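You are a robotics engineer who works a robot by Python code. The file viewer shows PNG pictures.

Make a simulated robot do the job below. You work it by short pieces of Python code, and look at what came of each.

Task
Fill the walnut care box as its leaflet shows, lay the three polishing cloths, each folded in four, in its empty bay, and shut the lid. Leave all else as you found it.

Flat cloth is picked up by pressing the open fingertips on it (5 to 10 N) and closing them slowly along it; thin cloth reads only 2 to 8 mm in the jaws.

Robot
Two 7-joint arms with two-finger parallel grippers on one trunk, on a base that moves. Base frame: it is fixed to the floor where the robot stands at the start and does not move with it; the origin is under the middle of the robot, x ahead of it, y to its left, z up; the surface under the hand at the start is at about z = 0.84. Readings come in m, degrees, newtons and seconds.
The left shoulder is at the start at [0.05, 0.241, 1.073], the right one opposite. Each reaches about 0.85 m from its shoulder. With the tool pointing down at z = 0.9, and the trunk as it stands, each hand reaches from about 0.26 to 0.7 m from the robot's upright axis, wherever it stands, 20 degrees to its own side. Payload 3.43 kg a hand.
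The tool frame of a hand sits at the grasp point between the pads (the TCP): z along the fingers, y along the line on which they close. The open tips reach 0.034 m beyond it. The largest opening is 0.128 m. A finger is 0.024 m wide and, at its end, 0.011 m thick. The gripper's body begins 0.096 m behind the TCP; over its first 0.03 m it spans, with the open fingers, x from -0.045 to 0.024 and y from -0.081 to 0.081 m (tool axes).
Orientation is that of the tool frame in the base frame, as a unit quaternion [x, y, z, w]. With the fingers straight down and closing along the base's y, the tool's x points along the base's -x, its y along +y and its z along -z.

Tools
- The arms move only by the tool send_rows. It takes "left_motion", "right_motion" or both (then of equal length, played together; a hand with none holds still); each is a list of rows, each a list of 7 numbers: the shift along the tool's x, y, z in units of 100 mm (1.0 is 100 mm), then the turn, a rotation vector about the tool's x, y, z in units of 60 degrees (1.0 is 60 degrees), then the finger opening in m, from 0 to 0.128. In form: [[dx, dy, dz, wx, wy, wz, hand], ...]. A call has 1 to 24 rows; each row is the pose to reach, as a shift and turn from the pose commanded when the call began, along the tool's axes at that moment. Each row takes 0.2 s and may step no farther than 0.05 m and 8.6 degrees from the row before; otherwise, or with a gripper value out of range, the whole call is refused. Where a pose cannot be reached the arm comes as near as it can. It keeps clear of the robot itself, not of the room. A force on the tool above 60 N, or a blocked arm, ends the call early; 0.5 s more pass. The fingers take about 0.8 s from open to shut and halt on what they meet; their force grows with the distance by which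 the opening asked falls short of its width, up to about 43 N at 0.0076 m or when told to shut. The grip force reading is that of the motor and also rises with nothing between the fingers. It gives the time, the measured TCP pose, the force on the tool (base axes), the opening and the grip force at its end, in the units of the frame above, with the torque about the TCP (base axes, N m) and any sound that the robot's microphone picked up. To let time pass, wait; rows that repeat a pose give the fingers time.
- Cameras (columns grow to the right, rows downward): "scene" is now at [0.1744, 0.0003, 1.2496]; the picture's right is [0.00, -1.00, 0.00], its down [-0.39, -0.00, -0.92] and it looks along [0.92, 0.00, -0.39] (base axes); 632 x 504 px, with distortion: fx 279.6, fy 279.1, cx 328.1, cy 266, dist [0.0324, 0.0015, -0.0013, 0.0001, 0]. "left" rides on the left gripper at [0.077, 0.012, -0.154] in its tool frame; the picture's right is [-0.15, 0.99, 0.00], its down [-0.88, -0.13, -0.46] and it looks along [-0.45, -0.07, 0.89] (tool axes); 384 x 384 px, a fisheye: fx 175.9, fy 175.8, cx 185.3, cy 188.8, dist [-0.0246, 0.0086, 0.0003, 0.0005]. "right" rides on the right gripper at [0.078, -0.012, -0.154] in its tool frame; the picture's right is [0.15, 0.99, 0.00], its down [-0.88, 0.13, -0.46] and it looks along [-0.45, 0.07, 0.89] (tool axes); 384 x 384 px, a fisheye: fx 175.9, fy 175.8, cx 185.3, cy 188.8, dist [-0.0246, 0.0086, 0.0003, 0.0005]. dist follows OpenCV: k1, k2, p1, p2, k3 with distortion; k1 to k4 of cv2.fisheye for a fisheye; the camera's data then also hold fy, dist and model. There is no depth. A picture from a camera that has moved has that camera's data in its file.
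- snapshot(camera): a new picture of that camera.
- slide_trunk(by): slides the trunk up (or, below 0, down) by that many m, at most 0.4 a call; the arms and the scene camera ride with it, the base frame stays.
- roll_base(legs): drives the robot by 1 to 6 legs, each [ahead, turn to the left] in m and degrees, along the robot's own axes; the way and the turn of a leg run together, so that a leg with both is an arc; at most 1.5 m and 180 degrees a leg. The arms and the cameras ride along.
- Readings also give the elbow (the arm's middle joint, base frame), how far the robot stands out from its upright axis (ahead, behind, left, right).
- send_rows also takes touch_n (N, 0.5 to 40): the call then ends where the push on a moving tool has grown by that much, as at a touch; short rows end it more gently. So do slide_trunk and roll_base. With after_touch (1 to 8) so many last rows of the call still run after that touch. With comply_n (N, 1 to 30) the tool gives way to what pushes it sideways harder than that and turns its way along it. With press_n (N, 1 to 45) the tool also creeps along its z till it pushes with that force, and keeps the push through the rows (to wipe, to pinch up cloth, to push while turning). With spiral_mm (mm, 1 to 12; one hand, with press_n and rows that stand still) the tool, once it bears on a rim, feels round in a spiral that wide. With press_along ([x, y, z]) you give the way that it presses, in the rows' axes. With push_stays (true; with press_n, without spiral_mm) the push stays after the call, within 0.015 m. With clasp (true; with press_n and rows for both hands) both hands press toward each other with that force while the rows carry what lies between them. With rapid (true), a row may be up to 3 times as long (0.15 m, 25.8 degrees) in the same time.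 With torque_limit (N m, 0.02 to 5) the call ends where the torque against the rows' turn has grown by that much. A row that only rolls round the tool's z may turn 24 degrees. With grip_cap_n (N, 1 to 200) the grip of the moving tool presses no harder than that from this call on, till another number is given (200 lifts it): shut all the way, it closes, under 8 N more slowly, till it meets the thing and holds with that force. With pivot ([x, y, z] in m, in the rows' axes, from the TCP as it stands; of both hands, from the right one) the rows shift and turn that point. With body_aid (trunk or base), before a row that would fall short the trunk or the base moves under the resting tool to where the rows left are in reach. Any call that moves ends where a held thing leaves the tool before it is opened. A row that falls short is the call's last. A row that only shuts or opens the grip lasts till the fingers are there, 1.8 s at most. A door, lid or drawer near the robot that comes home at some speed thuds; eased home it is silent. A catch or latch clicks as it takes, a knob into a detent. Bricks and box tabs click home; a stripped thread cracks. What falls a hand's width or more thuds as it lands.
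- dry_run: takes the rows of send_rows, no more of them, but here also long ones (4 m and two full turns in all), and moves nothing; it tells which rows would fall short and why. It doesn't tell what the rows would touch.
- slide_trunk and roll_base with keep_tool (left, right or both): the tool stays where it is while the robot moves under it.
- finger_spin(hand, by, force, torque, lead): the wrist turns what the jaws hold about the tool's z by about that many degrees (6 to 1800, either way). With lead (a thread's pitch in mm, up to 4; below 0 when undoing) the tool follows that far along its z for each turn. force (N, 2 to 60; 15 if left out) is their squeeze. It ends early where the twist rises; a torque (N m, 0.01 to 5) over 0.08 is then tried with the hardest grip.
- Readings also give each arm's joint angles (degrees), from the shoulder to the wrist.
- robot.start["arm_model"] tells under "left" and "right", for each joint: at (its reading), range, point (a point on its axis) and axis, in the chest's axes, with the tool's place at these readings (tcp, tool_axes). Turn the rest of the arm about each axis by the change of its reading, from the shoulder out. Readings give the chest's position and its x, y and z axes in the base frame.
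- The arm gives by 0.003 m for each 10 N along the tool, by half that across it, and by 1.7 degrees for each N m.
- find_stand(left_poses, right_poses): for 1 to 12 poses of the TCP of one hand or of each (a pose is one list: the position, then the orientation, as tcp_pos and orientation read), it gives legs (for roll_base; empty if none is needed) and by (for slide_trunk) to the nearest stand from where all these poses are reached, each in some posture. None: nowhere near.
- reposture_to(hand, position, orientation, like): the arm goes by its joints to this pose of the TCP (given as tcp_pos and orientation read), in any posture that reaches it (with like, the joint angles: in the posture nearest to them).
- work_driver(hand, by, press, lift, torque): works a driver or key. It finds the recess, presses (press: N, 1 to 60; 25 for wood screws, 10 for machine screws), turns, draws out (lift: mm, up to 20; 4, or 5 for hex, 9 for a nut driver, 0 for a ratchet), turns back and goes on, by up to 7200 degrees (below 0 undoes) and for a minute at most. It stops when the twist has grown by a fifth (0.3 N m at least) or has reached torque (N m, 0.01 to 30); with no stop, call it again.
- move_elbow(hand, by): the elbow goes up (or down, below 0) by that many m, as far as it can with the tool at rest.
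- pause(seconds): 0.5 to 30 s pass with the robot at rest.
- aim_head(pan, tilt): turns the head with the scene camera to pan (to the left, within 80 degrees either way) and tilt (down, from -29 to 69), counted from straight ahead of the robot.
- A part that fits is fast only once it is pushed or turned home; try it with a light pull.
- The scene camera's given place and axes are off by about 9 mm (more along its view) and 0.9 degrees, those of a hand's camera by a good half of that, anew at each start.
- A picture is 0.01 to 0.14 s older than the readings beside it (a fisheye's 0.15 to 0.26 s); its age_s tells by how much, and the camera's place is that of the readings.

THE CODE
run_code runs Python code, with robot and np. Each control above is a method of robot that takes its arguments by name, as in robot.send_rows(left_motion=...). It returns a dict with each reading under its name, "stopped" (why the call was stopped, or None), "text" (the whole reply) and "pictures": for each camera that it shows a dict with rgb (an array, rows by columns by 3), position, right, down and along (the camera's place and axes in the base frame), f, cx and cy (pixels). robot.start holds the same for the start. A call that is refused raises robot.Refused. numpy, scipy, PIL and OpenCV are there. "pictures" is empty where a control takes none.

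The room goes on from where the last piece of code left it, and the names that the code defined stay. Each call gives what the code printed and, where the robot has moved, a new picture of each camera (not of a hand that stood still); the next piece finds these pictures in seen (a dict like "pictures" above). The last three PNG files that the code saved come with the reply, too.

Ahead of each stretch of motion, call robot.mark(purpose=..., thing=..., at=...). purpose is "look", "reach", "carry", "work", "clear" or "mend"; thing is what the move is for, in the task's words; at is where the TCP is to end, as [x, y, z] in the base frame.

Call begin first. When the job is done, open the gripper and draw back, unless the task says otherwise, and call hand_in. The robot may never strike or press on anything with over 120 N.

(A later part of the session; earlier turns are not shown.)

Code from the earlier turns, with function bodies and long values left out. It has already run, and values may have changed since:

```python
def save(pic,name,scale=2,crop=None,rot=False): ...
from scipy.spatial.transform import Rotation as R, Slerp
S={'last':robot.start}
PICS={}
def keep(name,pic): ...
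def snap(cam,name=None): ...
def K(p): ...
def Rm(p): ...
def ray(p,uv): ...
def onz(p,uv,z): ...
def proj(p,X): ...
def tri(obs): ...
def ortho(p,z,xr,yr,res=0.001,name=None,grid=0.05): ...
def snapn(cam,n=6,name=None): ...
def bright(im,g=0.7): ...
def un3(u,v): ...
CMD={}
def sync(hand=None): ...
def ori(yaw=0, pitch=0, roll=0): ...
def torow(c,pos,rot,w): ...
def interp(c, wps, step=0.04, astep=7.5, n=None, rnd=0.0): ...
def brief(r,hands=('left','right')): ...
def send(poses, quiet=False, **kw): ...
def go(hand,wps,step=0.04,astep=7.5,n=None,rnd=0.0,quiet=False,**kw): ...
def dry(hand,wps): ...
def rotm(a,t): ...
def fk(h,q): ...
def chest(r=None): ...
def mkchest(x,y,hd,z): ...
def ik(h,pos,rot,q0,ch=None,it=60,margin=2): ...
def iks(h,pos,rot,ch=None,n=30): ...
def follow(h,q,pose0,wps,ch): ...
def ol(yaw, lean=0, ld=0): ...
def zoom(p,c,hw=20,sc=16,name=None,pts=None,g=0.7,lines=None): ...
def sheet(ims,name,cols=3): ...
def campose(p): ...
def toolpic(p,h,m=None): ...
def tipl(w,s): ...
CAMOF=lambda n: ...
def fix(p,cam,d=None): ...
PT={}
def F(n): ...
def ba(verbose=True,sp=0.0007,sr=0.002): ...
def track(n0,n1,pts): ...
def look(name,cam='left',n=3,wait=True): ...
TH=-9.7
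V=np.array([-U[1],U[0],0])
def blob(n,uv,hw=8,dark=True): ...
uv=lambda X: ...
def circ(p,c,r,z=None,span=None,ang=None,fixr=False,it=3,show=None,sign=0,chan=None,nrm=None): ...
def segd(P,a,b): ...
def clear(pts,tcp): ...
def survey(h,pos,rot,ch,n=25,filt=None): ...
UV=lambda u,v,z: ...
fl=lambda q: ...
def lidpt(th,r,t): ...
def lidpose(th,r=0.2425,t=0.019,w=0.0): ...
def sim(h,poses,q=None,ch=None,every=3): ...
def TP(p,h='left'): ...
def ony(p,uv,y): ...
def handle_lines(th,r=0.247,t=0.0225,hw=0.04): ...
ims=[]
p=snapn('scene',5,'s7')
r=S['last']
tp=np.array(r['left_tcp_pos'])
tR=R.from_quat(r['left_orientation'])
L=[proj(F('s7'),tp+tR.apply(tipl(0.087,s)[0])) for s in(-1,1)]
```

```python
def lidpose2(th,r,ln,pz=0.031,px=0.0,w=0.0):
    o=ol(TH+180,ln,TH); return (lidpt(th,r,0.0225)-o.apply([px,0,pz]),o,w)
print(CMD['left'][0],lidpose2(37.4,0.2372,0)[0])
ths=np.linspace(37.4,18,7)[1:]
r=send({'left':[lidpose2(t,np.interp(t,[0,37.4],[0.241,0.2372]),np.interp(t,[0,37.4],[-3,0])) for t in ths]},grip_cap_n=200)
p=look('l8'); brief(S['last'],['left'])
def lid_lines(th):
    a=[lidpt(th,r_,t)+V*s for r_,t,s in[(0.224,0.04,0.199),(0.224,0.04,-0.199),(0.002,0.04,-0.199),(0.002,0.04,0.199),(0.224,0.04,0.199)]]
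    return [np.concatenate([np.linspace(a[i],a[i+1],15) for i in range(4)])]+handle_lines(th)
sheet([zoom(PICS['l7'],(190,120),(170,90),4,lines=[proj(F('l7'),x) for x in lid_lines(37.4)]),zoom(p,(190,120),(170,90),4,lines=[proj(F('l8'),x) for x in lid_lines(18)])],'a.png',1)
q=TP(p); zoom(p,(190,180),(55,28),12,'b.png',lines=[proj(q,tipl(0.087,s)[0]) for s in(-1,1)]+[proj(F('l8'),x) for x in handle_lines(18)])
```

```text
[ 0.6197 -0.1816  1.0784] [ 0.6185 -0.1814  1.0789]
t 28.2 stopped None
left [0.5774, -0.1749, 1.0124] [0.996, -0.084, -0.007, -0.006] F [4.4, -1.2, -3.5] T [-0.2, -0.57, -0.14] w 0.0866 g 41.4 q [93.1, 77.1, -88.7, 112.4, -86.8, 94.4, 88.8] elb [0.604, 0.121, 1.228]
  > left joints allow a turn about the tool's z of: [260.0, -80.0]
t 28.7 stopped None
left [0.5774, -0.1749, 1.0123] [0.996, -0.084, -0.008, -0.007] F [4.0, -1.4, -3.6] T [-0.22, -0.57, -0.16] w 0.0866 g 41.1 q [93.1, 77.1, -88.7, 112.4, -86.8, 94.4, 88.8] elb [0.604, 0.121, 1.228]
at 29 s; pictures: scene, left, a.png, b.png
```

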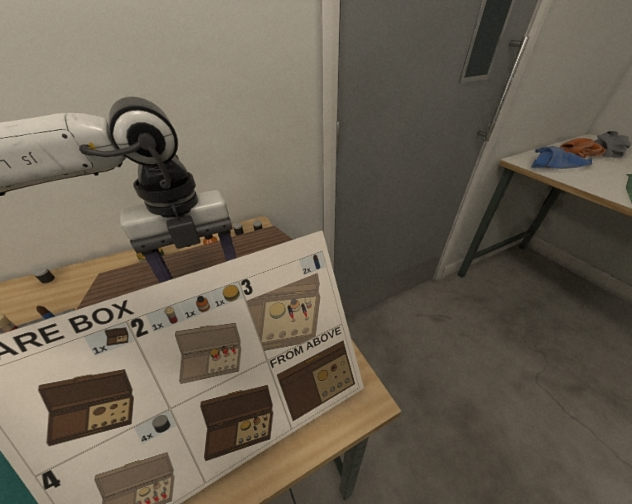

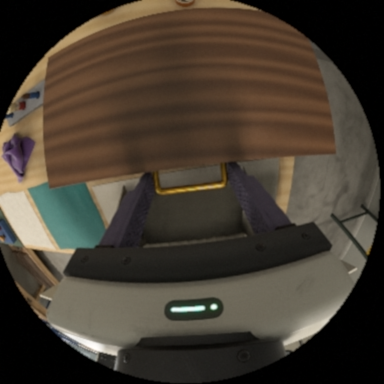

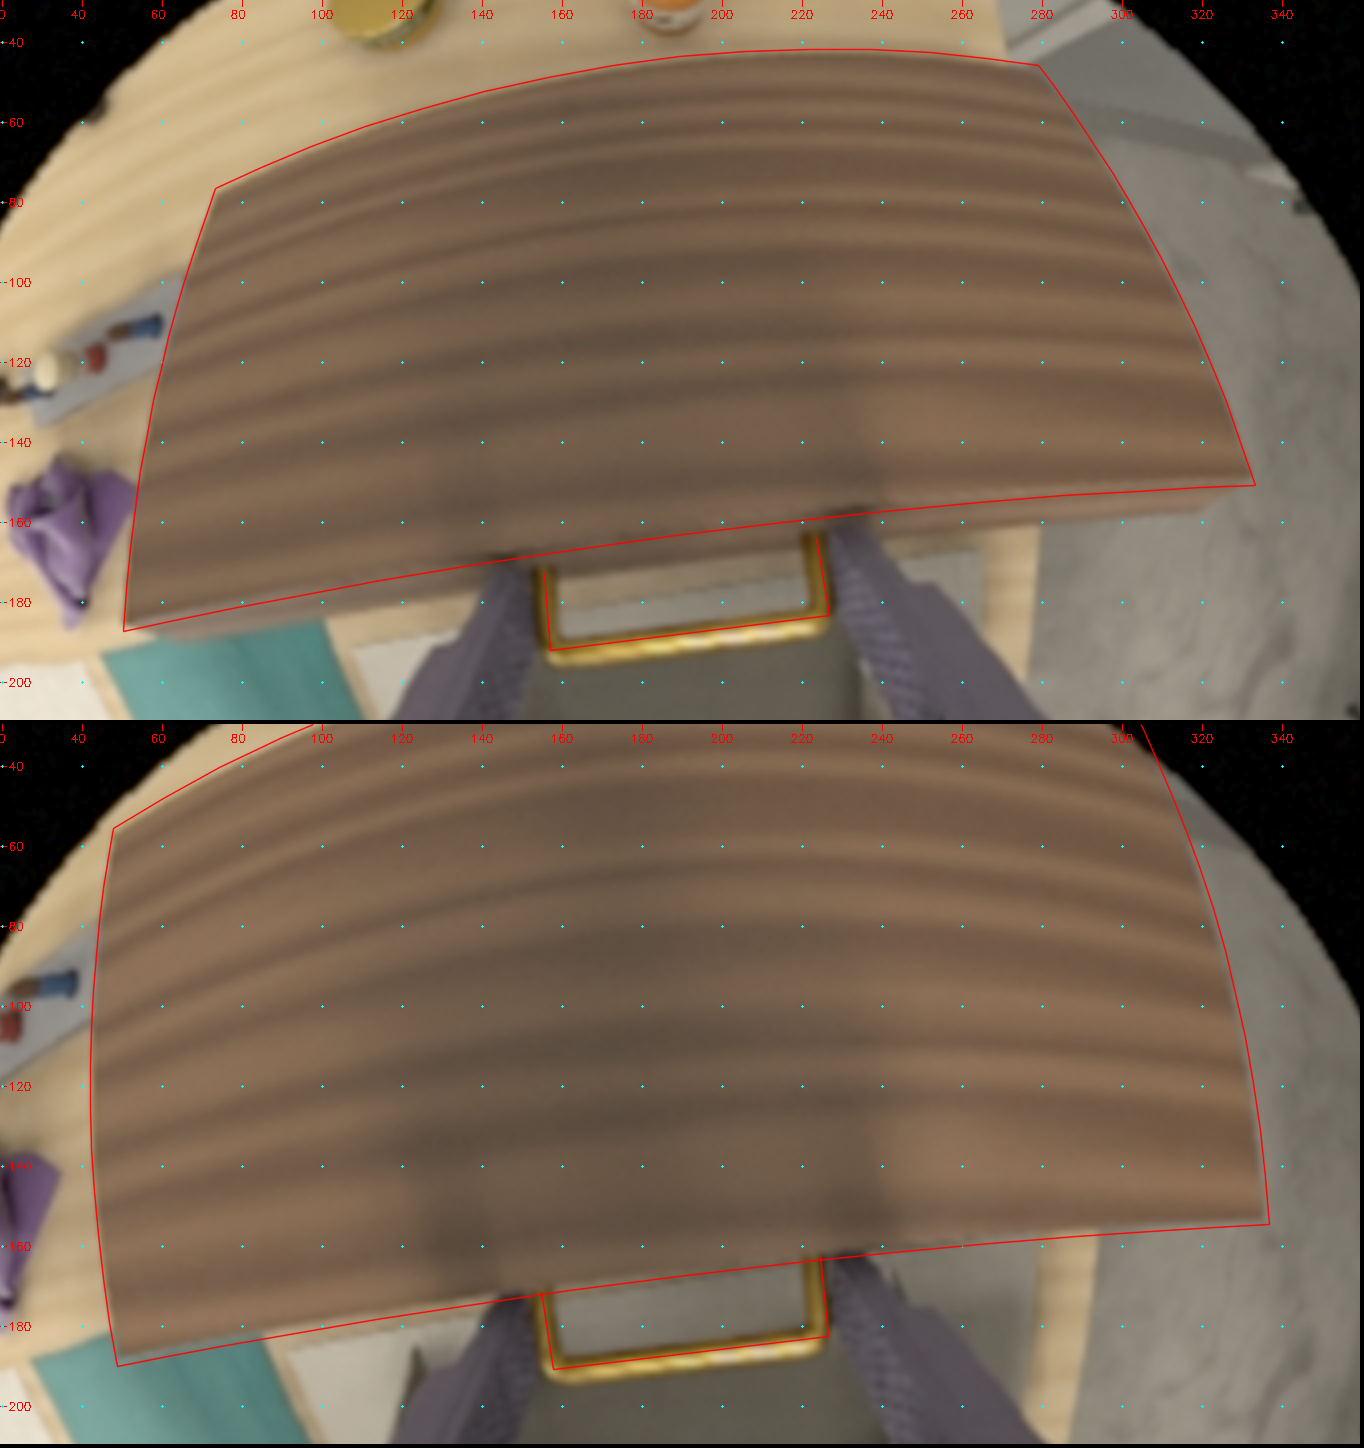

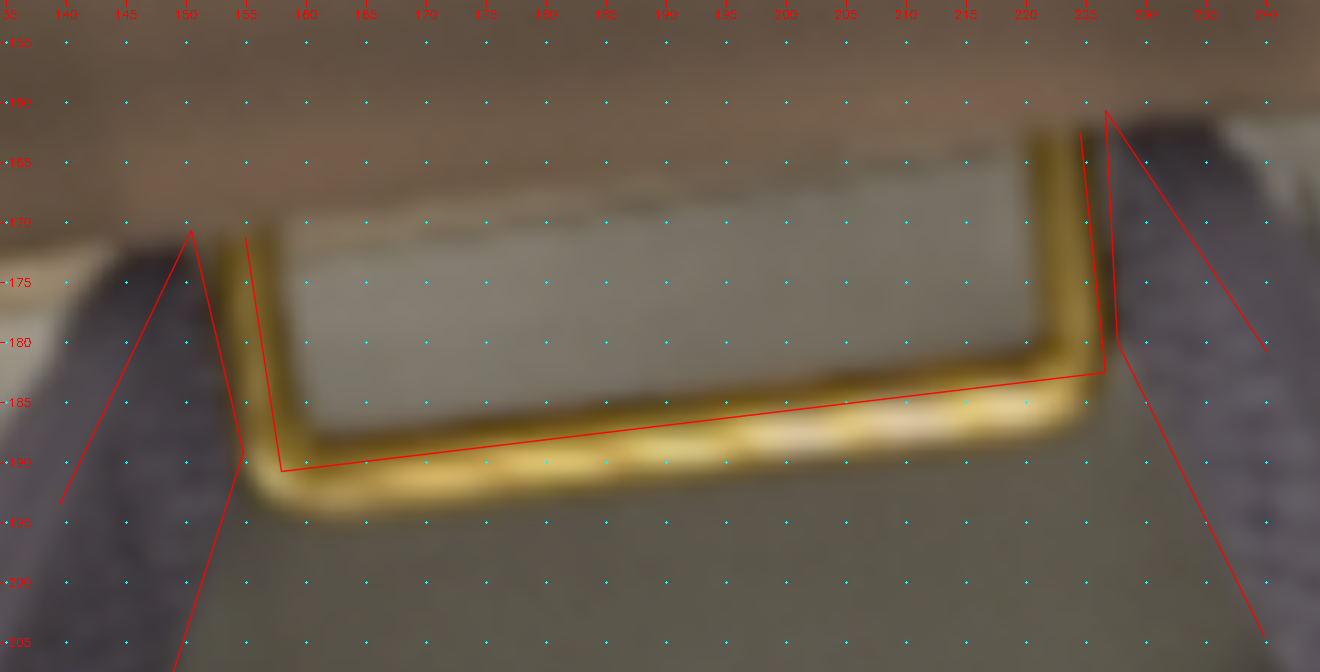

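```python
robot.mark(purpose='work',thing='lid of the care box, lowered to get at the parts behind it',at=lidpose2(0.5,0.241,-1.5)[0].tolist())
ths=[15,11.5,8,5,3,1.7,0.9,0.5]
r=send({'left':[lidpose2(t,np.interp(t,[0,37.4],[0.241,0.2372]),-1.5) for t in ths]})
p=look('l9'); brief(S['last'],['left'])
zoom(p,(190,120),(190,90),4,'a.png',lines=[proj(F('l9'),x) for x in lid_lines(0)])
```

```text
t 29.8 stopped stopped in row 5 (left hand): the held thing left the tool; the commanded pose is now the measured one
left [0.5586, -0.1715, 0.9624] [0.996, -0.084, -0.015, 0.001] F [1.2, 2.5, -1.4] T [-0.55, 0.03, -0.15] w 0.0604 g 0.0 q [87.0, 78.1, -91.4, 116.0, -90.8, 86.1, 91.2] elb [0.603, 0.127, 1.218]
  > left joints allow a turn about the tool's z of: [260.0, -80.0]
  > heard: thud
  > stopped in row 5 (left hand): the held thing left the tool; the commanded pose is now the measured one
t 30.4 stopped None
left [0.5583, -0.1716, 0.9625] [0.996, -0.084, -0.014, 0.001] F [0.5, 1.4, -0.9] T [-0.36, 0.03, -0.09] w 0.0 g 33.9 q [87.0, 77.9, -91.3, 115.9, -90.8, 86.2, 91.3] elb [0.603, 0.126, 1.218]
at 30 s; pictures: scene, left, a.png
```

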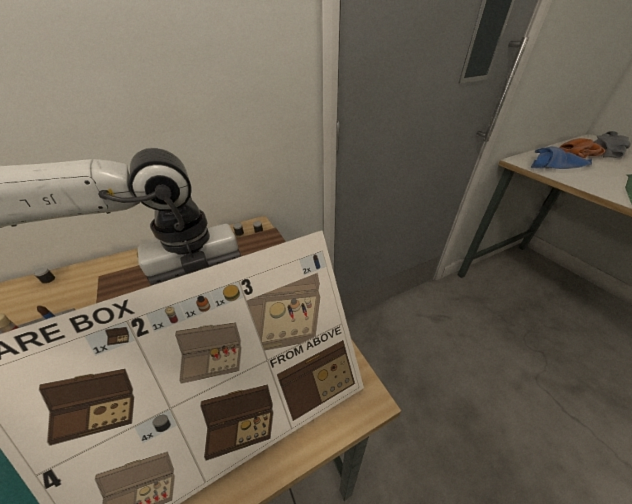

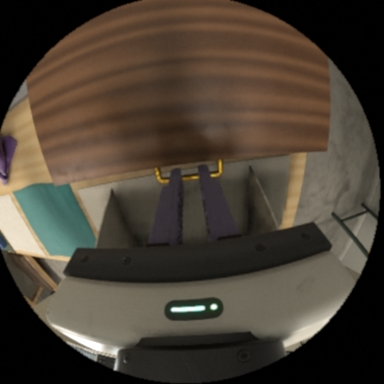

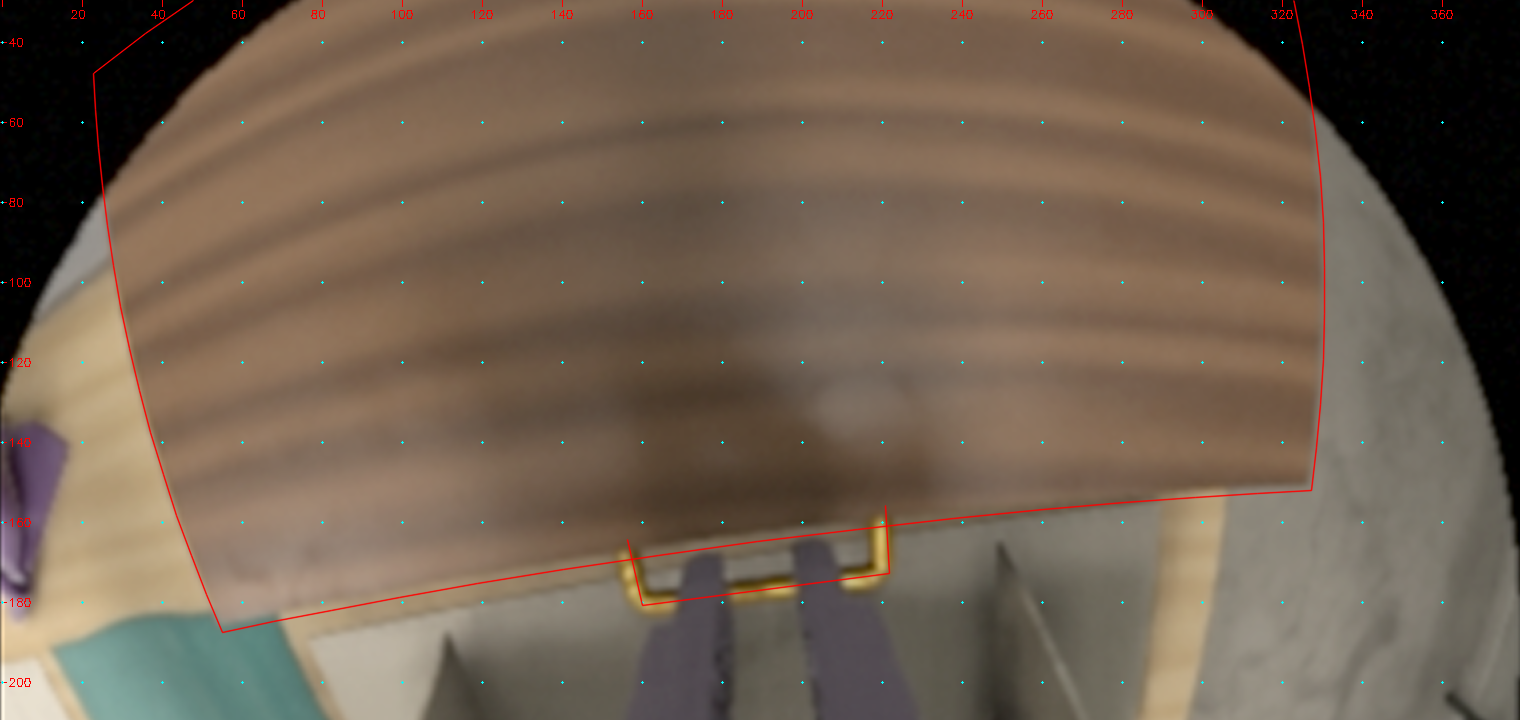

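```python
sync(); CMD['left'][2]=0.0
sh=[]
for z in(0.86,0.865,0.87):
    a=[circ(F(n),[0.938,-0.116,z],0.029,span=0.006,chan=(-0.5,-0.5,1),ang=an) for n,an in(('l4b',(-170,10)),('l5',None),('l6',None),('l7',(-80,80)))]
    print(z,[(x[0][:2].round(4).tolist(),round(x[1],4)) for x in a])
b6=(203.7,152.3)
sheet([zoom(PICS['l7'],(116,28),22,12),zoom(PICS['l7'],(187,28),22,12),zoom(PICS['l7'],(236,14),22,12)],'a.png')
zoom(snapn('scene',4,'s9'),(230,232),(50,25),12,'b.png')
```

```text
0.86 [([0.9366, -0.1224], np.float64(0.0299)), ([0.9385, -0.1143], np.float64(0.0295)), ([0.938, -0.1139], np.float64(0.0296)), ([0.9408, -0.1137], np.float64(0.0297))]
0.865 [([0.9362, -0.1189], np.float64(0.0297)), ([0.9377, -0.1154], np.float64(0.0292)), ([0.9374, -0.1152], np.float64(0.0293)), ([0.9375, -0.1148], np.float64(0.0293))]
0.87 [([0.9357, -0.1156], np.float64(0.0292)), ([0.9368, -0.1165], np.float64(0.0289)), ([0.9366, -0.1165], np.float64(0.029)), ([0.9343, -0.116], np.float64(0.0288))]
at 30 s; pictures: a.png, b.png
```

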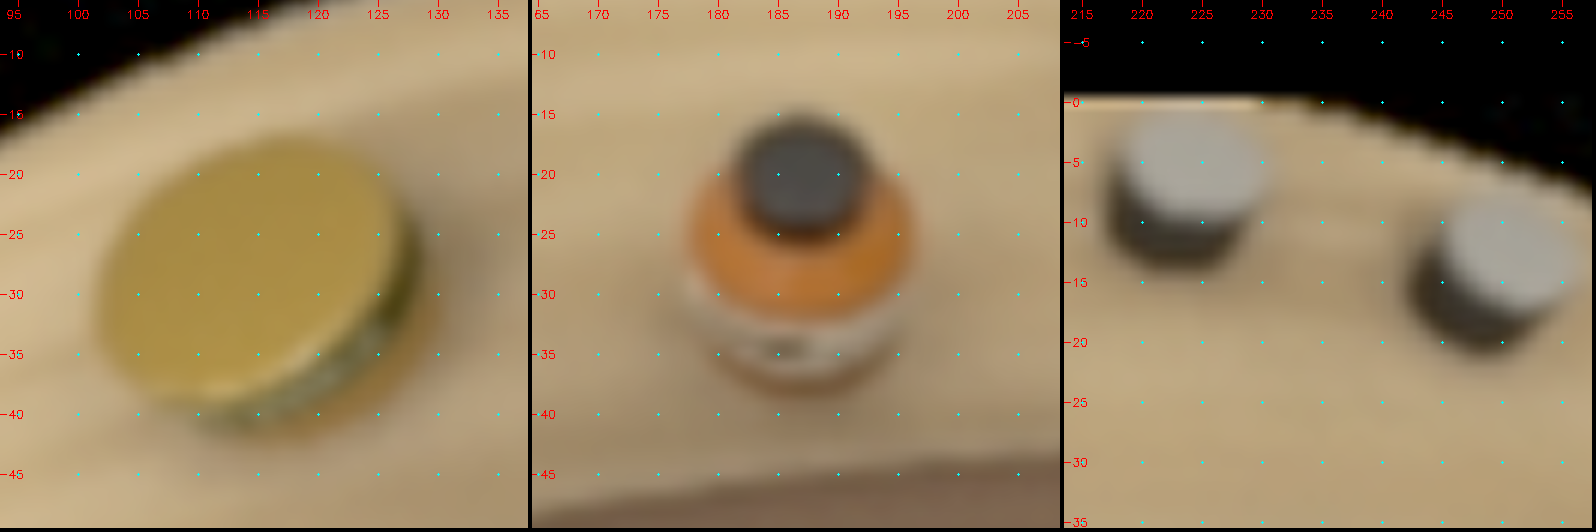

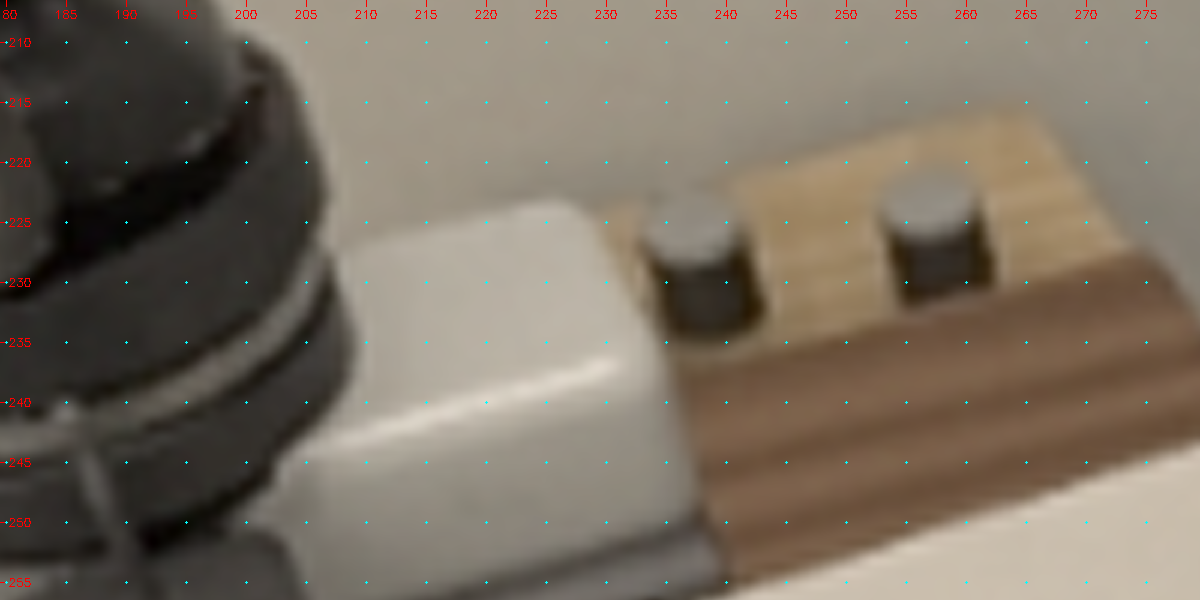

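```python
BOT,e=tri([(F('l6'),(203.7,152.3)),(F('l7'),(187,20)),(F('l5'),(202.5,149.3))]); print('bottle cap',BOT,e,uv(BOT))
PA,e=tri([(F('l7'),(224.5,5.3)),(F('s9'),(237.3,225.3)),(F('l5'),(229.2,129))]); print(PA,e,uv(PA))
PB,e=tri([(F('l7'),(251,12.3)),(F('s9'),(257,223.3)),(F('l5'),(247.2,133.3))]); print(PB,e,uv(PB))
TIN=np.array([0.9365,-0.116,0.868]); TZ=0.835
def og(lean,ld,spin=180): return ol(ld+spin,lean,ld)
def tipat(X,o,back=0.0): return np.array(X)-o.apply([0,0,0.034+back])
o1=og(22,-14); G1=np.array([*TIN[:2],0.846])+0.004*np.array([np.cos(np.radians(-14)),np.sin(np.radians(-14)),0])
path=[([0.59,-0.17,1.0],ol(TH+180,3,TH),0.02),([0.80,-0.12,1.0],og(20,-14),0.09),(tipat(G1,o1,0.065),o1,0.09)]
ps=interp(CMD['left'],path,rnd=1.2); q=sim('left',ps)
ps=interp([tipat(G1,o1,0.065),o1,0.09],[(tipat(G1,o1),o1)]); q=sim('left',ps,q)
o2=og(22,-25); G2=UV(0.715,0.19,0.846)
ps=interp([tipat(G1,o1),o1,0.0],[(tipat(G1,o1)+[-0.01,0,0.03],o1),(tipat(UV(0.90,0.14,0.96),o1),o1),(tipat(G2+[0,0,0.08],o2),o2),(tipat(G2,o2),o2)],rnd=1); q=sim('left',ps,q)
print(uv(PT['rFR']),uv(PT['rFL']),uv(PT['purp']),uv(PT['boxFL']))
```

```text
bottle cap [ 0.8717 -0.2595  0.8963] [0.002, 0.0006, 0.0023] (0.903, -0.109)
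[ 0.9119 -0.3564  0.8649] [0.0006, 0.0005, 0.0001] (0.959, -0.198)
[ 0.8863 -0.409   0.8643] [0.0011, 0.0009, 0.0019] (0.943, -0.254)
0 [ 0.585 -0.169  0.987] [ 90.  79. -90. 115. -92.  90.  89.] 0.0 [0.6  0.13 1.22] [0.128 0.142 0.091]
3 [ 0.693 -0.146  1.   ] [  91.   85.  -89.  105. -100.   88.   72.] 0.0 [0.59 0.16 1.22] [0.136 0.152 0.175]
6 [ 0.804 -0.121  0.992] [  89.   86.  -91.   90. -107.   77.   56.] 0.0 [0.59 0.17 1.22] [0.138 0.159 0.25 ]
9 [ 0.904 -0.108  0.938] [  83.   76.  -94.   61. -100.   61.   38.] 0.0001 [0.6  0.12 1.21] [0.116 0.144 0.321]
min clearance [0.116 0.142 0.091] max err 0.0001 end q [  83.   76.  -94.   61. -100.   61.   38.]
0 [ 0.916 -0.111  0.908] [ 79.  72. -95.  54. -96.  57.  35.] 0.0001 [0.61 0.1  1.2 ] [0.105 0.132 0.329]
1 [ 0.928 -0.114  0.878] [ 75.  67. -95.  44. -91.  53.  30.] 0.0 [0.61 0.07 1.18] [0.092 0.119 0.34 ]
min clearance [0.092 0.119 0.329] max err 0.0001 end q [ 75.  67. -95.  44. -91.  53.  30.]
0 [ 0.919 -0.104  0.908] [ 79.  73. -96.  53. -95.  56.  34.] 0.0001 [0.61 0.1  1.2 ] [0.106 0.133 0.331]
3 [ 0.898 -0.027  0.977] [  88.   90.  -93.   71. -100.   66.   33.] 0.0 [0.58 0.19 1.22] [0.145 0.174 0.314]
6 [0.817 0.028 0.976] [  87.  109.  -93.   96. -102.   65.   34.] 0.0 [0.53 0.27 1.23] [0.19  0.181 0.233]
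9 [0.733 0.069 0.944] [  86.  125. -100.  115. -106.   58.   33.] 0.0 [0.46 0.33 1.23] [0.223 0.143 0.149]
11 [0.725 0.072 0.878] [  86.  122. -113.  113. -114.   47.   39.] 0.0 [0.47 0.32 1.22] [0.217 0.122 0.131]
min clearance [0.106 0.122 0.131] max err 0.0001 end q [  86.  122. -113.  113. -114.   47.   39.]
(0.767, 0.195) (0.766, 0.381) (0.692, 0.301) (0.596, 0.123)
at 30 s; pictures: none, as the robot has not moved
```

```python
robot.mark(purpose='reach',thing='wax tin',at=tipat(G1,o1).tolist())
r=go('left',path,rnd=1.2)
r=robot.aim_head(pan=55,tilt=36); S['last']=r
p=look('l10',wait=False); keep('s10',snapn('scene',3))
sh=[]; print(circ(F('l10'),TIN,0.029,span=0.005,chan=(-0.5,-0.5,1),show=sh)); sheet(sh,'a.png',1)
save(PICS['s10'],'s.png',2)
```

```text
t 33.0 stopped None
left [0.9046, -0.1066, 0.9374] [0.975, -0.121, 0.186, 0.023] F [-1.6, -0.8, -2.7] T [-0.2, -0.46, -0.1] w 0.0897 g 0.1 q [82.4, 76.1, -93.6, 60.3, -99.2, 61.8, 37.1] elb [0.604, 0.116, 1.209]
  > left joints allow a turn about the tool's z of: [210.0, -130.0]
(array([ 0.9373, -0.1153,  0.868 ]), np.float64(0.02944326529262553), 0.15336412946355416)
at 34 s; pictures: scene, left, a.png, s.png
```

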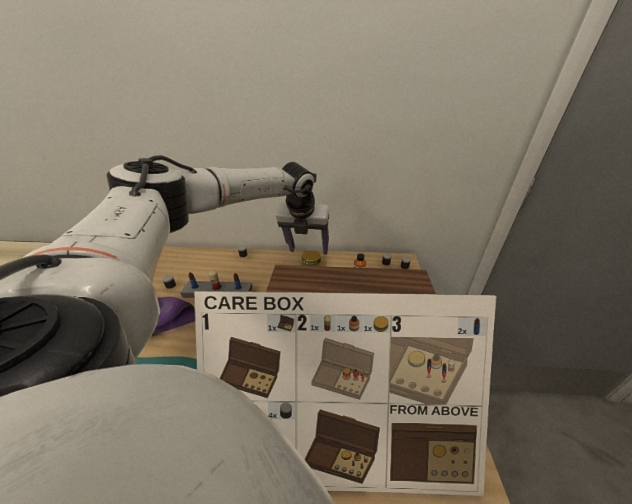

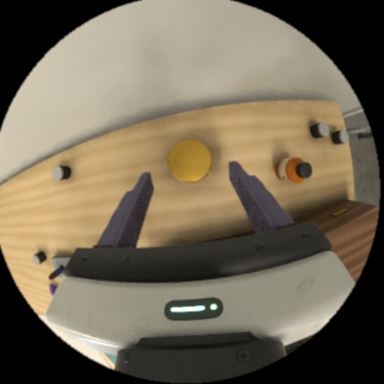

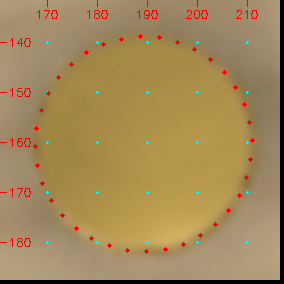

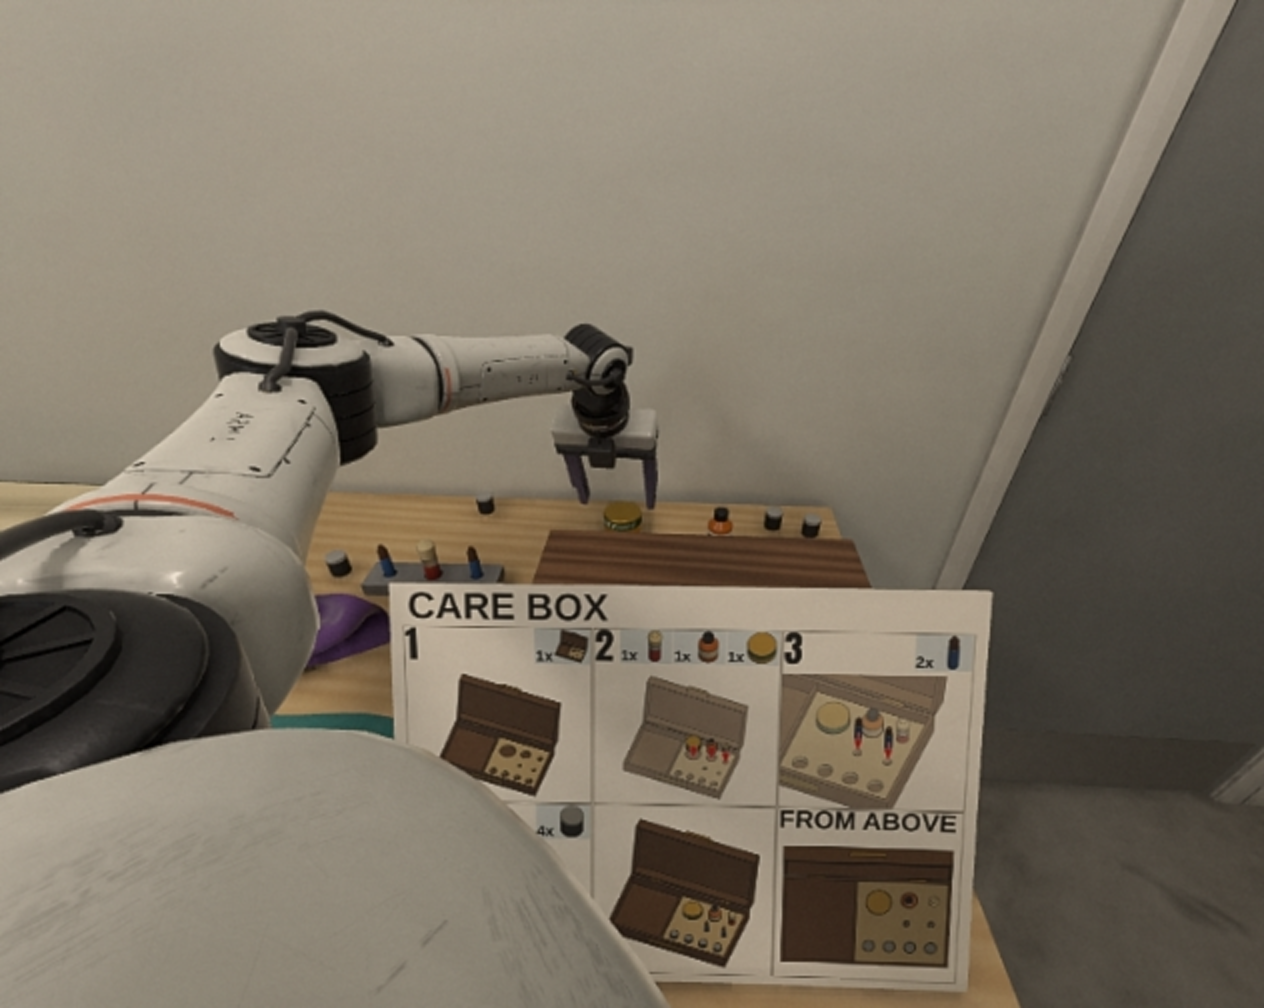

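```python
def dirv(a): return np.array([np.cos(np.radians(a)),np.sin(np.radians(a)),0])
G1=np.array([0.937,-0.1155,0.847])+0.004*dirv(-14)
r=go('left',[(tipat(G1,o1),o1,0.078)],step=0.025,quiet=True)
r=go('left',[(None,None,0.0)],n=1,grip_cap_n=15)
assert 0.054<r['left_width']<0.062
o2=og(22,-18); G2=UV(0.715,0.195,0.848)+0.004*dirv(-18)
robot.mark(purpose='carry',thing='wax tin, to a spot beside the box',at=tipat(G2,o2).tolist())
r=go('left',[(tipat(G1,o1)+[-0.005,0.005,0.035],o1),(tipat(UV(0.89,0.15,0.955),o1),o1),(tipat(G2+[0.02,0,0.10],o2),o2),(tipat(G2+[0,0,0.012],o2),o2)],rnd=0.9,step=0.035)
p=look('l11'); save(bright(p['rgb']),'l.png',2)
```

```text
t 37.4 stopped None
left [0.9283, -0.1129, 0.8778] [0.974, -0.12, 0.189, 0.024] F [-1.1, 0.8, 1.0] T [-0.24, -0.06, 0.03] w 0.0585 g 12.7 q [73.7, 67.3, -93.5, 44.3, -92.0, 52.9, 29.9] elb [0.606, 0.073, 1.183]
  > left joints allow a turn about the tool's z of: [200.0, -140.0]
t 40.6 stopped None
left [0.7289, 0.0746, 0.8912] [0.97, -0.152, 0.187, 0.03] F [-1.1, 0.1, -0.4] T [0.01, -0.18, -0.13] w 0.0585 g 12.3 q [83.1, 121.3, -108.3, 113.8, -114.1, 50.3, 47.8] elb [0.477, 0.319, 1.233]
  > left joints allow a turn about the tool's z of: [300.0, -150.0]
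at 41 s; pictures: scene, left, l.png
```

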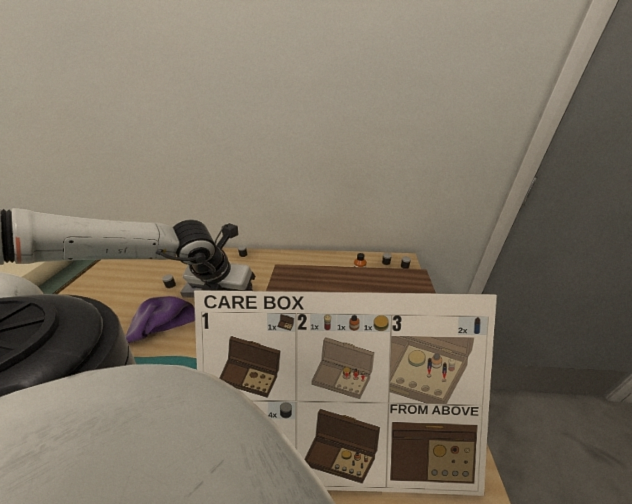

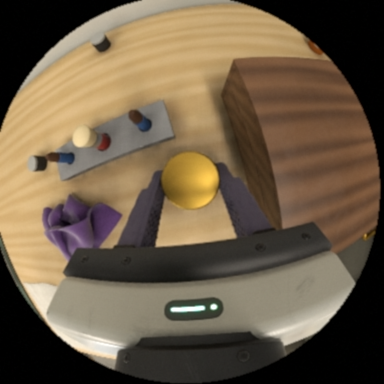

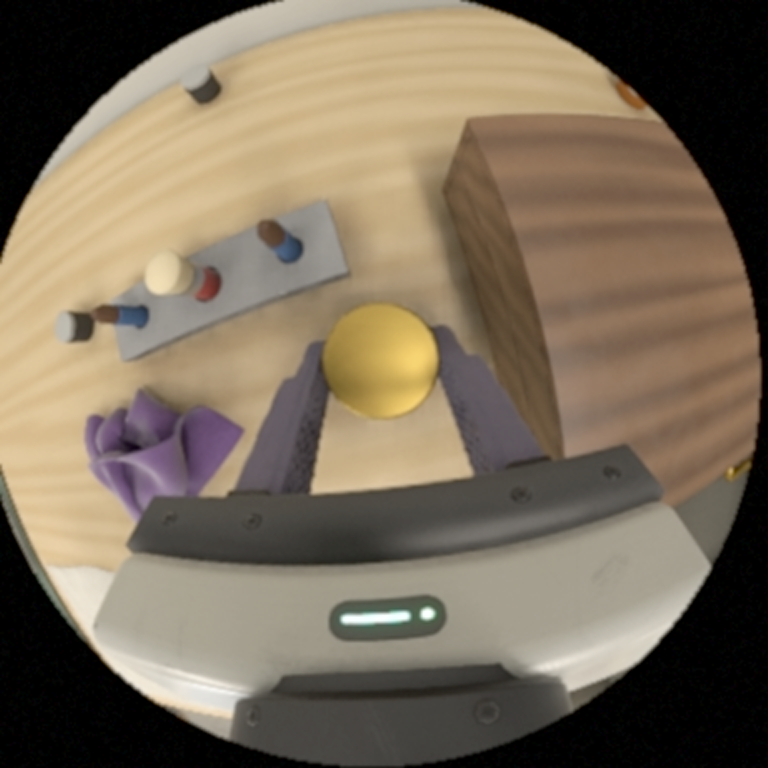

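```python
r=go('left',[(tipat(G2-[0,0,0.001],o2),o2)],n=2)
robot.mark(purpose='clear',thing='wax tin',at=tipat(G2,o2,0.05).tolist())
r=go('left',[(None,None,0.074)],n=1,quiet=True)
o1=og(24,-26); G1=np.array([*BOT[:2],0.853])+0.006*dirv(-26)
path=[(tipat(G2,o2)+[-0.008,0,0.05],o2),(tipat(G2,o2)+[0.02,-0.03,0.115],o2,0.07),([0.80,-0.16,1.0],o1,0.06),(tipat(G1,o1,0.07),o1,0.06)]
ps=interp(CMD['left'],path,rnd=1.0); q=sim('left',ps,every=0)
q=sim('left',interp([tipat(G1,o1,0.07),o1,0.06],[(tipat(G1,o1),o1)]),q,every=1)
robot.mark(purpose='reach',thing='oil bottle',at=tipat(G1,o1).tolist())
r=send({'left':ps})
p=look('l12')
sh=[]; 
for n in('l12','l10'):
    print(circ(F(n),BOT,0.009,span=0.003,show=sh)); 
print(circ(F('l12'),[*BOT[:2],0.874],0.018,span=0.004,show=sh,chan=(0,0.3,1)))
sheet(sh,'a.png',3)
```

```text
t 41.8 stopped None
left [0.7289, 0.0749, 0.8781] [0.97, -0.152, 0.186, 0.03] F [-1.5, 1.0, 1.1] T [-0.12, -0.29, -0.12] w 0.0585 g 12.9 q [83.0, 120.2, -110.7, 112.8, -115.6, 48.2, 49.1] elb [0.482, 0.315, 1.231]
  > left joints allow a turn about the tool's z of: [300.0, -150.0]
min clearance [0.102 0.123 0.129] max err 0.0 end q [  81.   65.  -87.   67. -108.   65.   43.]
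0 [ 0.852 -0.25   0.916] [  77.   62.  -87.   60. -107.   61.   41.] 0.0 [0.61 0.04 1.19] [0.093 0.122 0.281]
1 [ 0.865 -0.256  0.884] [  74.   57.  -88.   51. -104.   56.   37.] 0.0001 [0.6  0.02 1.17] [0.082 0.111 0.293]
min clearance [0.082 0.111 0.281] max err 0.0001 end q [  74.   57.  -88.   51. -104.   56.   37.]
t 45.5 stopped None
left [0.8386, -0.2429, 0.9481] [0.954, -0.219, 0.201, 0.048] F [-0.7, 0.1, -0.8] T [-0.19, -0.19, 0.03] w 0.0604 g 0.0 q [81.5, 65.5, -88.8, 67.3, -107.0, 64.4, 43.6] elb [0.608, 0.06, 1.203]
  > left joints allow a turn about the tool's z of: [210.0, -130.0]
(array([ 0.871 , -0.2585,  0.8963]), np.float64(0.011259380079757332), 0.11229480989104285)
(array([ 0.8691, -0.2626,  0.8963]), np.float64(0.011590403149575329), 0.42995596666911584)
(array([ 0.8713, -0.2585,  0.874 ]), np.float64(0.019000355005614502), 0.10507058069198011)
at 46 s; pictures: scene, left, a.png
```

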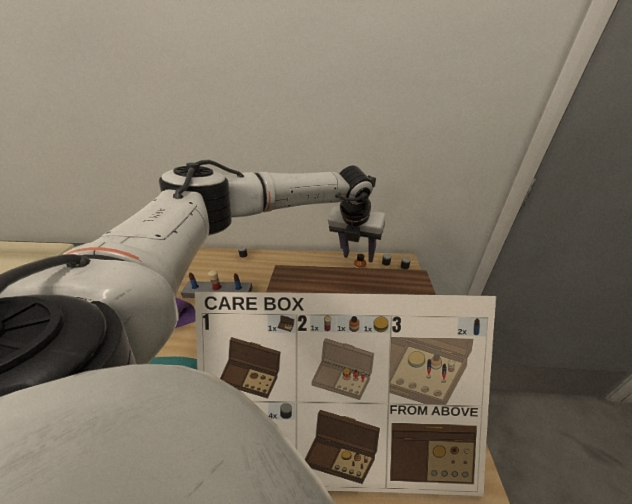

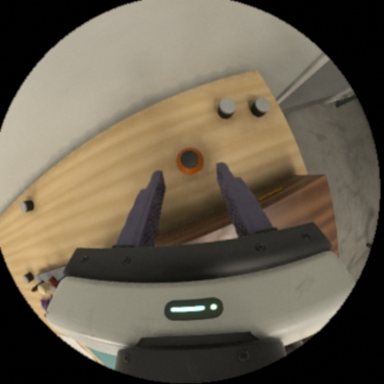

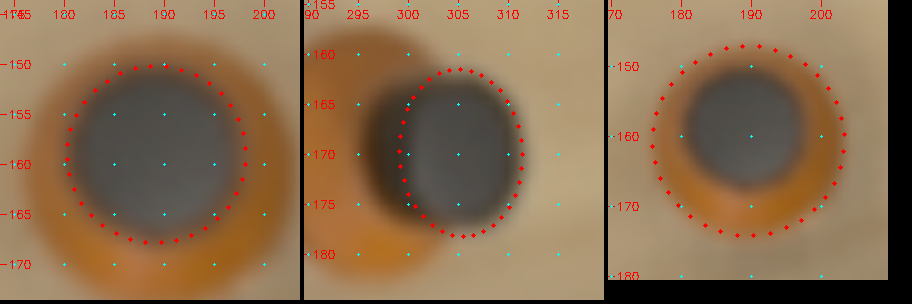

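```python
G1=np.array([0.871,-0.2585,0.856])+0.006*dirv(-26)
r=go('left',[(tipat(G1,o1),o1,0.056)],step=0.025,quiet=True)
r=go('left',[(None,None,0.0)],n=1,grip_cap_n=12)
assert 0.032<r['left_width']<0.040
o2=og(24,-12); G2=UV(0.718,0.270,0.856)+0.006*dirv(-12)
path=[(tipat(G1+[0,0,0.10],o1),o1),(tipat(UV(0.77,0.12,0.975),o2),o2),(tipat(G2+[0,0,0.09],o2),o2),(tipat(G2+[0,0,0.012],o2),o2)]
ps=interp(CMD['left'],path,rnd=1.0)+[(tipat(G2+[0,0,0.004],o2),o2,0.0),(tipat(G2,o2),o2,0.0)]; q=sim('left',ps,every=4)
robot.mark(purpose='carry',thing='oil bottle, to a spot beside the box',at=tipat(G2,o2).tolist())
r=send({'left':ps})
```

```text
t 49.0 stopped None
left [0.8638, -0.2536, 0.8869] [0.953, -0.22, 0.203, 0.048] F [-1.0, -1.1, -0.5] T [0.02, -0.17, 0.1] w 0.0365 g 9.2 q [74.6, 57.7, -88.5, 51.9, -103.9, 55.6, 37.1] elb [0.602, 0.022, 1.176]
  > left joints allow a turn about the tool's z of: [210.0, -130.0]
0 [ 0.864 -0.255  0.925] [  79.   59.  -88.   55. -105.   61.   37.] 0.0 [0.6  0.03 1.19] [0.097 0.125 0.295]
4 [ 0.831 -0.173  0.993] [  86.   78.  -88.   82. -108.   72.   48.] 0.0 [0.6  0.13 1.22] [0.124 0.152 0.269]
8 [ 0.776 -0.033  1.004] [  86.  105.  -88.  108. -109.   74.   56.] 0.0 [0.54 0.26 1.23] [0.181 0.161 0.204]
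12 [0.75  0.112 0.983] [  86.  129.  -93.  114. -106.   64.   41.] 0.0 [0.44 0.34 1.24] [0.231 0.172 0.173]
16 [0.746 0.147 0.891] [  89.  130. -112.  109. -113.   49.   40.] 0.0 [0.44 0.34 1.22] [0.23  0.159 0.163]
17 [0.746 0.147 0.887] [  89.  130. -113.  109. -114.   48.   40.] 0.0 [0.44 0.34 1.22] [0.23  0.158 0.163]
min clearance [0.097 0.125 0.163] max err 0.0 end q [  89.  130. -113.  109. -114.   48.   40.]
t 52.9 stopped None
left [0.7456, 0.1475, 0.8874] [0.973, -0.102, 0.207, 0.023] F [0.4, 0.8, 3.3] T [-0.01, 0.01, 0.09] w 0.0365 g 9.3 q [90.3, 130.3, -112.8, 108.9, -113.8, 49.0, 39.5] elb [0.435, 0.344, 1.214]
  > left joints allow a turn about the tool's z of: [300.0, -150.0]
at 53 s; pictures: scene, left
```

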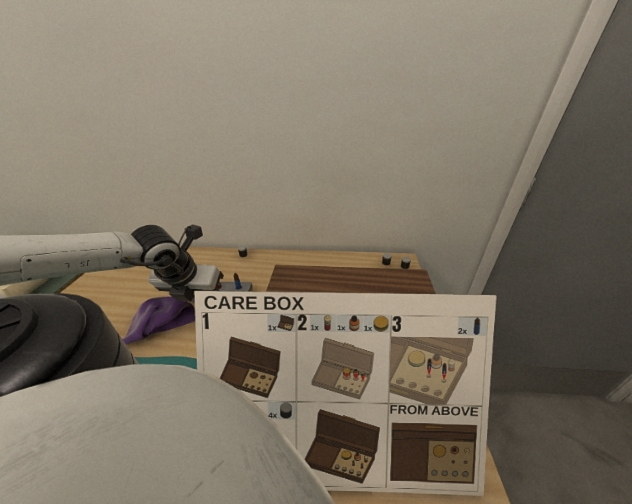

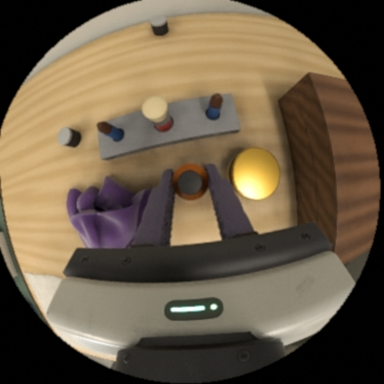

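```python
robot.mark(purpose='clear',thing='oil bottle',at=[0.77,0.13,1.01])
r=go('left',[(None,None,0.049)],n=1,quiet=True)
r=go('left',[(tipat(G2,o2,0.06),o2),([0.79,0.10,1.02],og(28,-4),0.05)],rnd=0.8)
PA=onz(F('l12'),[circ and proj(F('l12'),circ(F('l12'),PA,0.0125,span=0.004,sign=0)[0])[0]],PA[2])[0]
sh=[]
for n in('l12','l10'):
    for X in(PA,PB): print(n,circ(F(n),X,0.0125,span=0.004,show=sh,chan=(0,0,-1)))
sheet(sh,'a.png',4)
hd=-82; ch2=mkchest(0.061,0,hd,1.2228); q=np.array(S['last']['left_joint angles']); t,Rr,_,_=fk('left',q); c0=[ch2[1]@t+ch2[0],R.from_matrix(ch2[1]@Rr),0.05]; print(c0[0])
for X,v,ld in((PA,0.295,-28),(PB,0.225,-32)):
    oa=og(33,ld); Ga=np.array([*X[:2],0.851])+0.005*dirv(ld); ob=og(33,3); Gb=UV(0.872,v,0.851)+0.005*dirv(3)
    ps=interp(c0,[(tipat(Ga+[0,0,0.05],oa,0.06),oa),(tipat(Ga,oa,0.05),oa),(tipat(Ga,oa),oa)],rnd=0.7); q=sim('left',ps,q,ch2,every=0)
    ps=interp(ps[-1],[(tipat(Ga+[0,0,0.03],oa,0.02),oa),(tipat(UV(0.91,0.0,0.965),oa),og(33,-12)),(tipat(Gb+[0,0,0.09],ob),ob),(tipat(Gb,ob),ob)],rnd=0.7); q=sim('left',ps,q,ch2,every=0)
    ps=interp(ps[-1],[(tipat(Gb+[0,0,0.09],ob,0.03),ob)]); q=sim('left',ps,q,ch2,every=0); c0=ps[-1]
```

```text
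t 55.0 stopped None
left [0.7903, 0.0999, 1.0195] [0.97, -0.034, 0.24, 0.011] F [-0.2, 1.5, -0.2] T [-0.36, -0.07, -0.27] w 0.0494 g 0.0 q [86.7, 123.1, -87.5, 109.4, -108.8, 69.9, 49.2] elb [0.47, 0.323, 1.232]
  > left joints allow a turn about the tool's z of: [220.0, -130.0]
l12 (array([ 0.9135, -0.356 ,  0.8649]), np.float64(0.013327925412066326), 0.17788982673590908)
l12 (array([ 0.8874, -0.4098,  0.8643]), np.float64(0.012828017089099756), 0.16291872219415804)
l10 (array([ 0.9129, -0.3584,  0.8649]), np.float64(0.013024536129852335), 0.1946081956377335)
l10 (array([ 0.8861, -0.4129,  0.8643]), np.float64(0.013395808151888074), 0.4935137378373286)
[ 0.7834 -0.1429  1.0197]
min clearance [0.098 0.138 0.232] max err 0.0 end q [  73.   74. -100.   49.  -98.   39.   40.]
min clearance [0.109 0.148 0.253] max err 0.0001 end q [  97.  137. -116.   76. -111.   40.   38.]
min clearance [0.163 0.162 0.25 ] max err 0.0 end q [  84.  143.  -97.   87. -104.   52.   37.]
min clearance [0.091 0.129 0.242] max err 0.0 end q [  72.   68.  -95.   46. -101.   41.   39.]
min clearance [0.103 0.136 0.236] max err 0.0 end q [  91.  131. -117.   84. -119.   41.   58.]
min clearance [0.16  0.147 0.23 ] max err 0.0 end q [  80.  138.  -96.   95. -109.   53.   52.]
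at 55 s; pictures: scene, left, a.png
```

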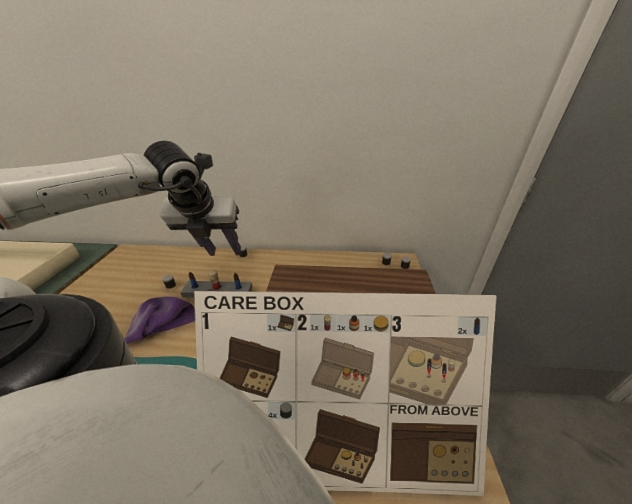

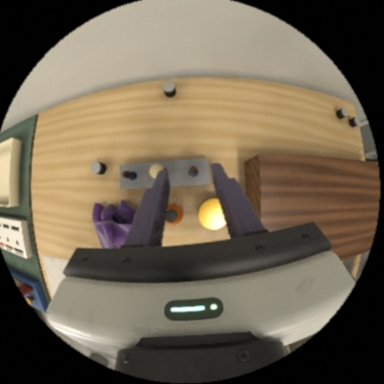

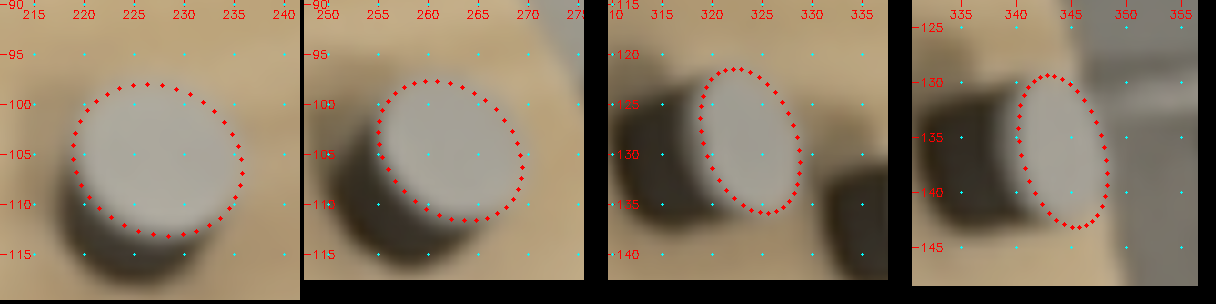

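```python
PA=np.array([0.913,-0.355,0.867]); PB=np.array([0.8865,-0.4085,0.867])
oa=og(33,-28); Ga=np.array([*PA[:2],0.851])+0.005*dirv(-28)
robot.mark(purpose='reach',thing='felt pad behind the box',at=tipat(Ga,oa).tolist())
r=robot.roll_base(legs=[[0,-19]]); S['last']=r; sync(); print(r['robot x, y, heading'],r['chest position'],r['stopped'])
ps=interp(CMD['left'],[(tipat(Ga+[0,0,0.035],oa,0.07),oa,0.046),(tipat(Ga,oa,0.05),oa)],rnd=0.7); q=sim('left',ps,every=0)
r=send({'left':ps})
p=look('l13'); sh=[]
for X in(PA,PB): print(circ(F('l13'),X,0.0125,span=0.004,show=sh,chan=(0,0,-1)))
sheet(sh,'a.png',4)
```

```text
[0.0601, 0.0015, -81.9] [0.0605, -0.0001, 1.2225] None
min clearance [0.112 0.148 0.23 ] max err 0.0 end q [  80.   83.  -99.   65. -108.   47.   48.]
t 58.6 stopped None
left [0.8775, -0.3362, 0.9209] [0.931, -0.233, 0.274, 0.066] F [-0.8, 1.5, -1.3] T [-0.35, -0.15, -0.14] w 0.0464 g 0.1 q [74.8, 82.6, -93.1, 64.6, -108.8, 47.9, 47.7] elb [0.616, -0.03, 1.206]
  > left joints allow a turn about the tool's z of: [220.0, -120.0]
(array([ 0.9128, -0.3563,  0.867 ]), np.float64(0.012657063133236803), 0.13542049888704122)
(array([ 0.8872, -0.4094,  0.867 ]), np.float64(0.013019470620430343), 0.16204684264935632)
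at 59 s; pictures: scene, right, left, a.png
```

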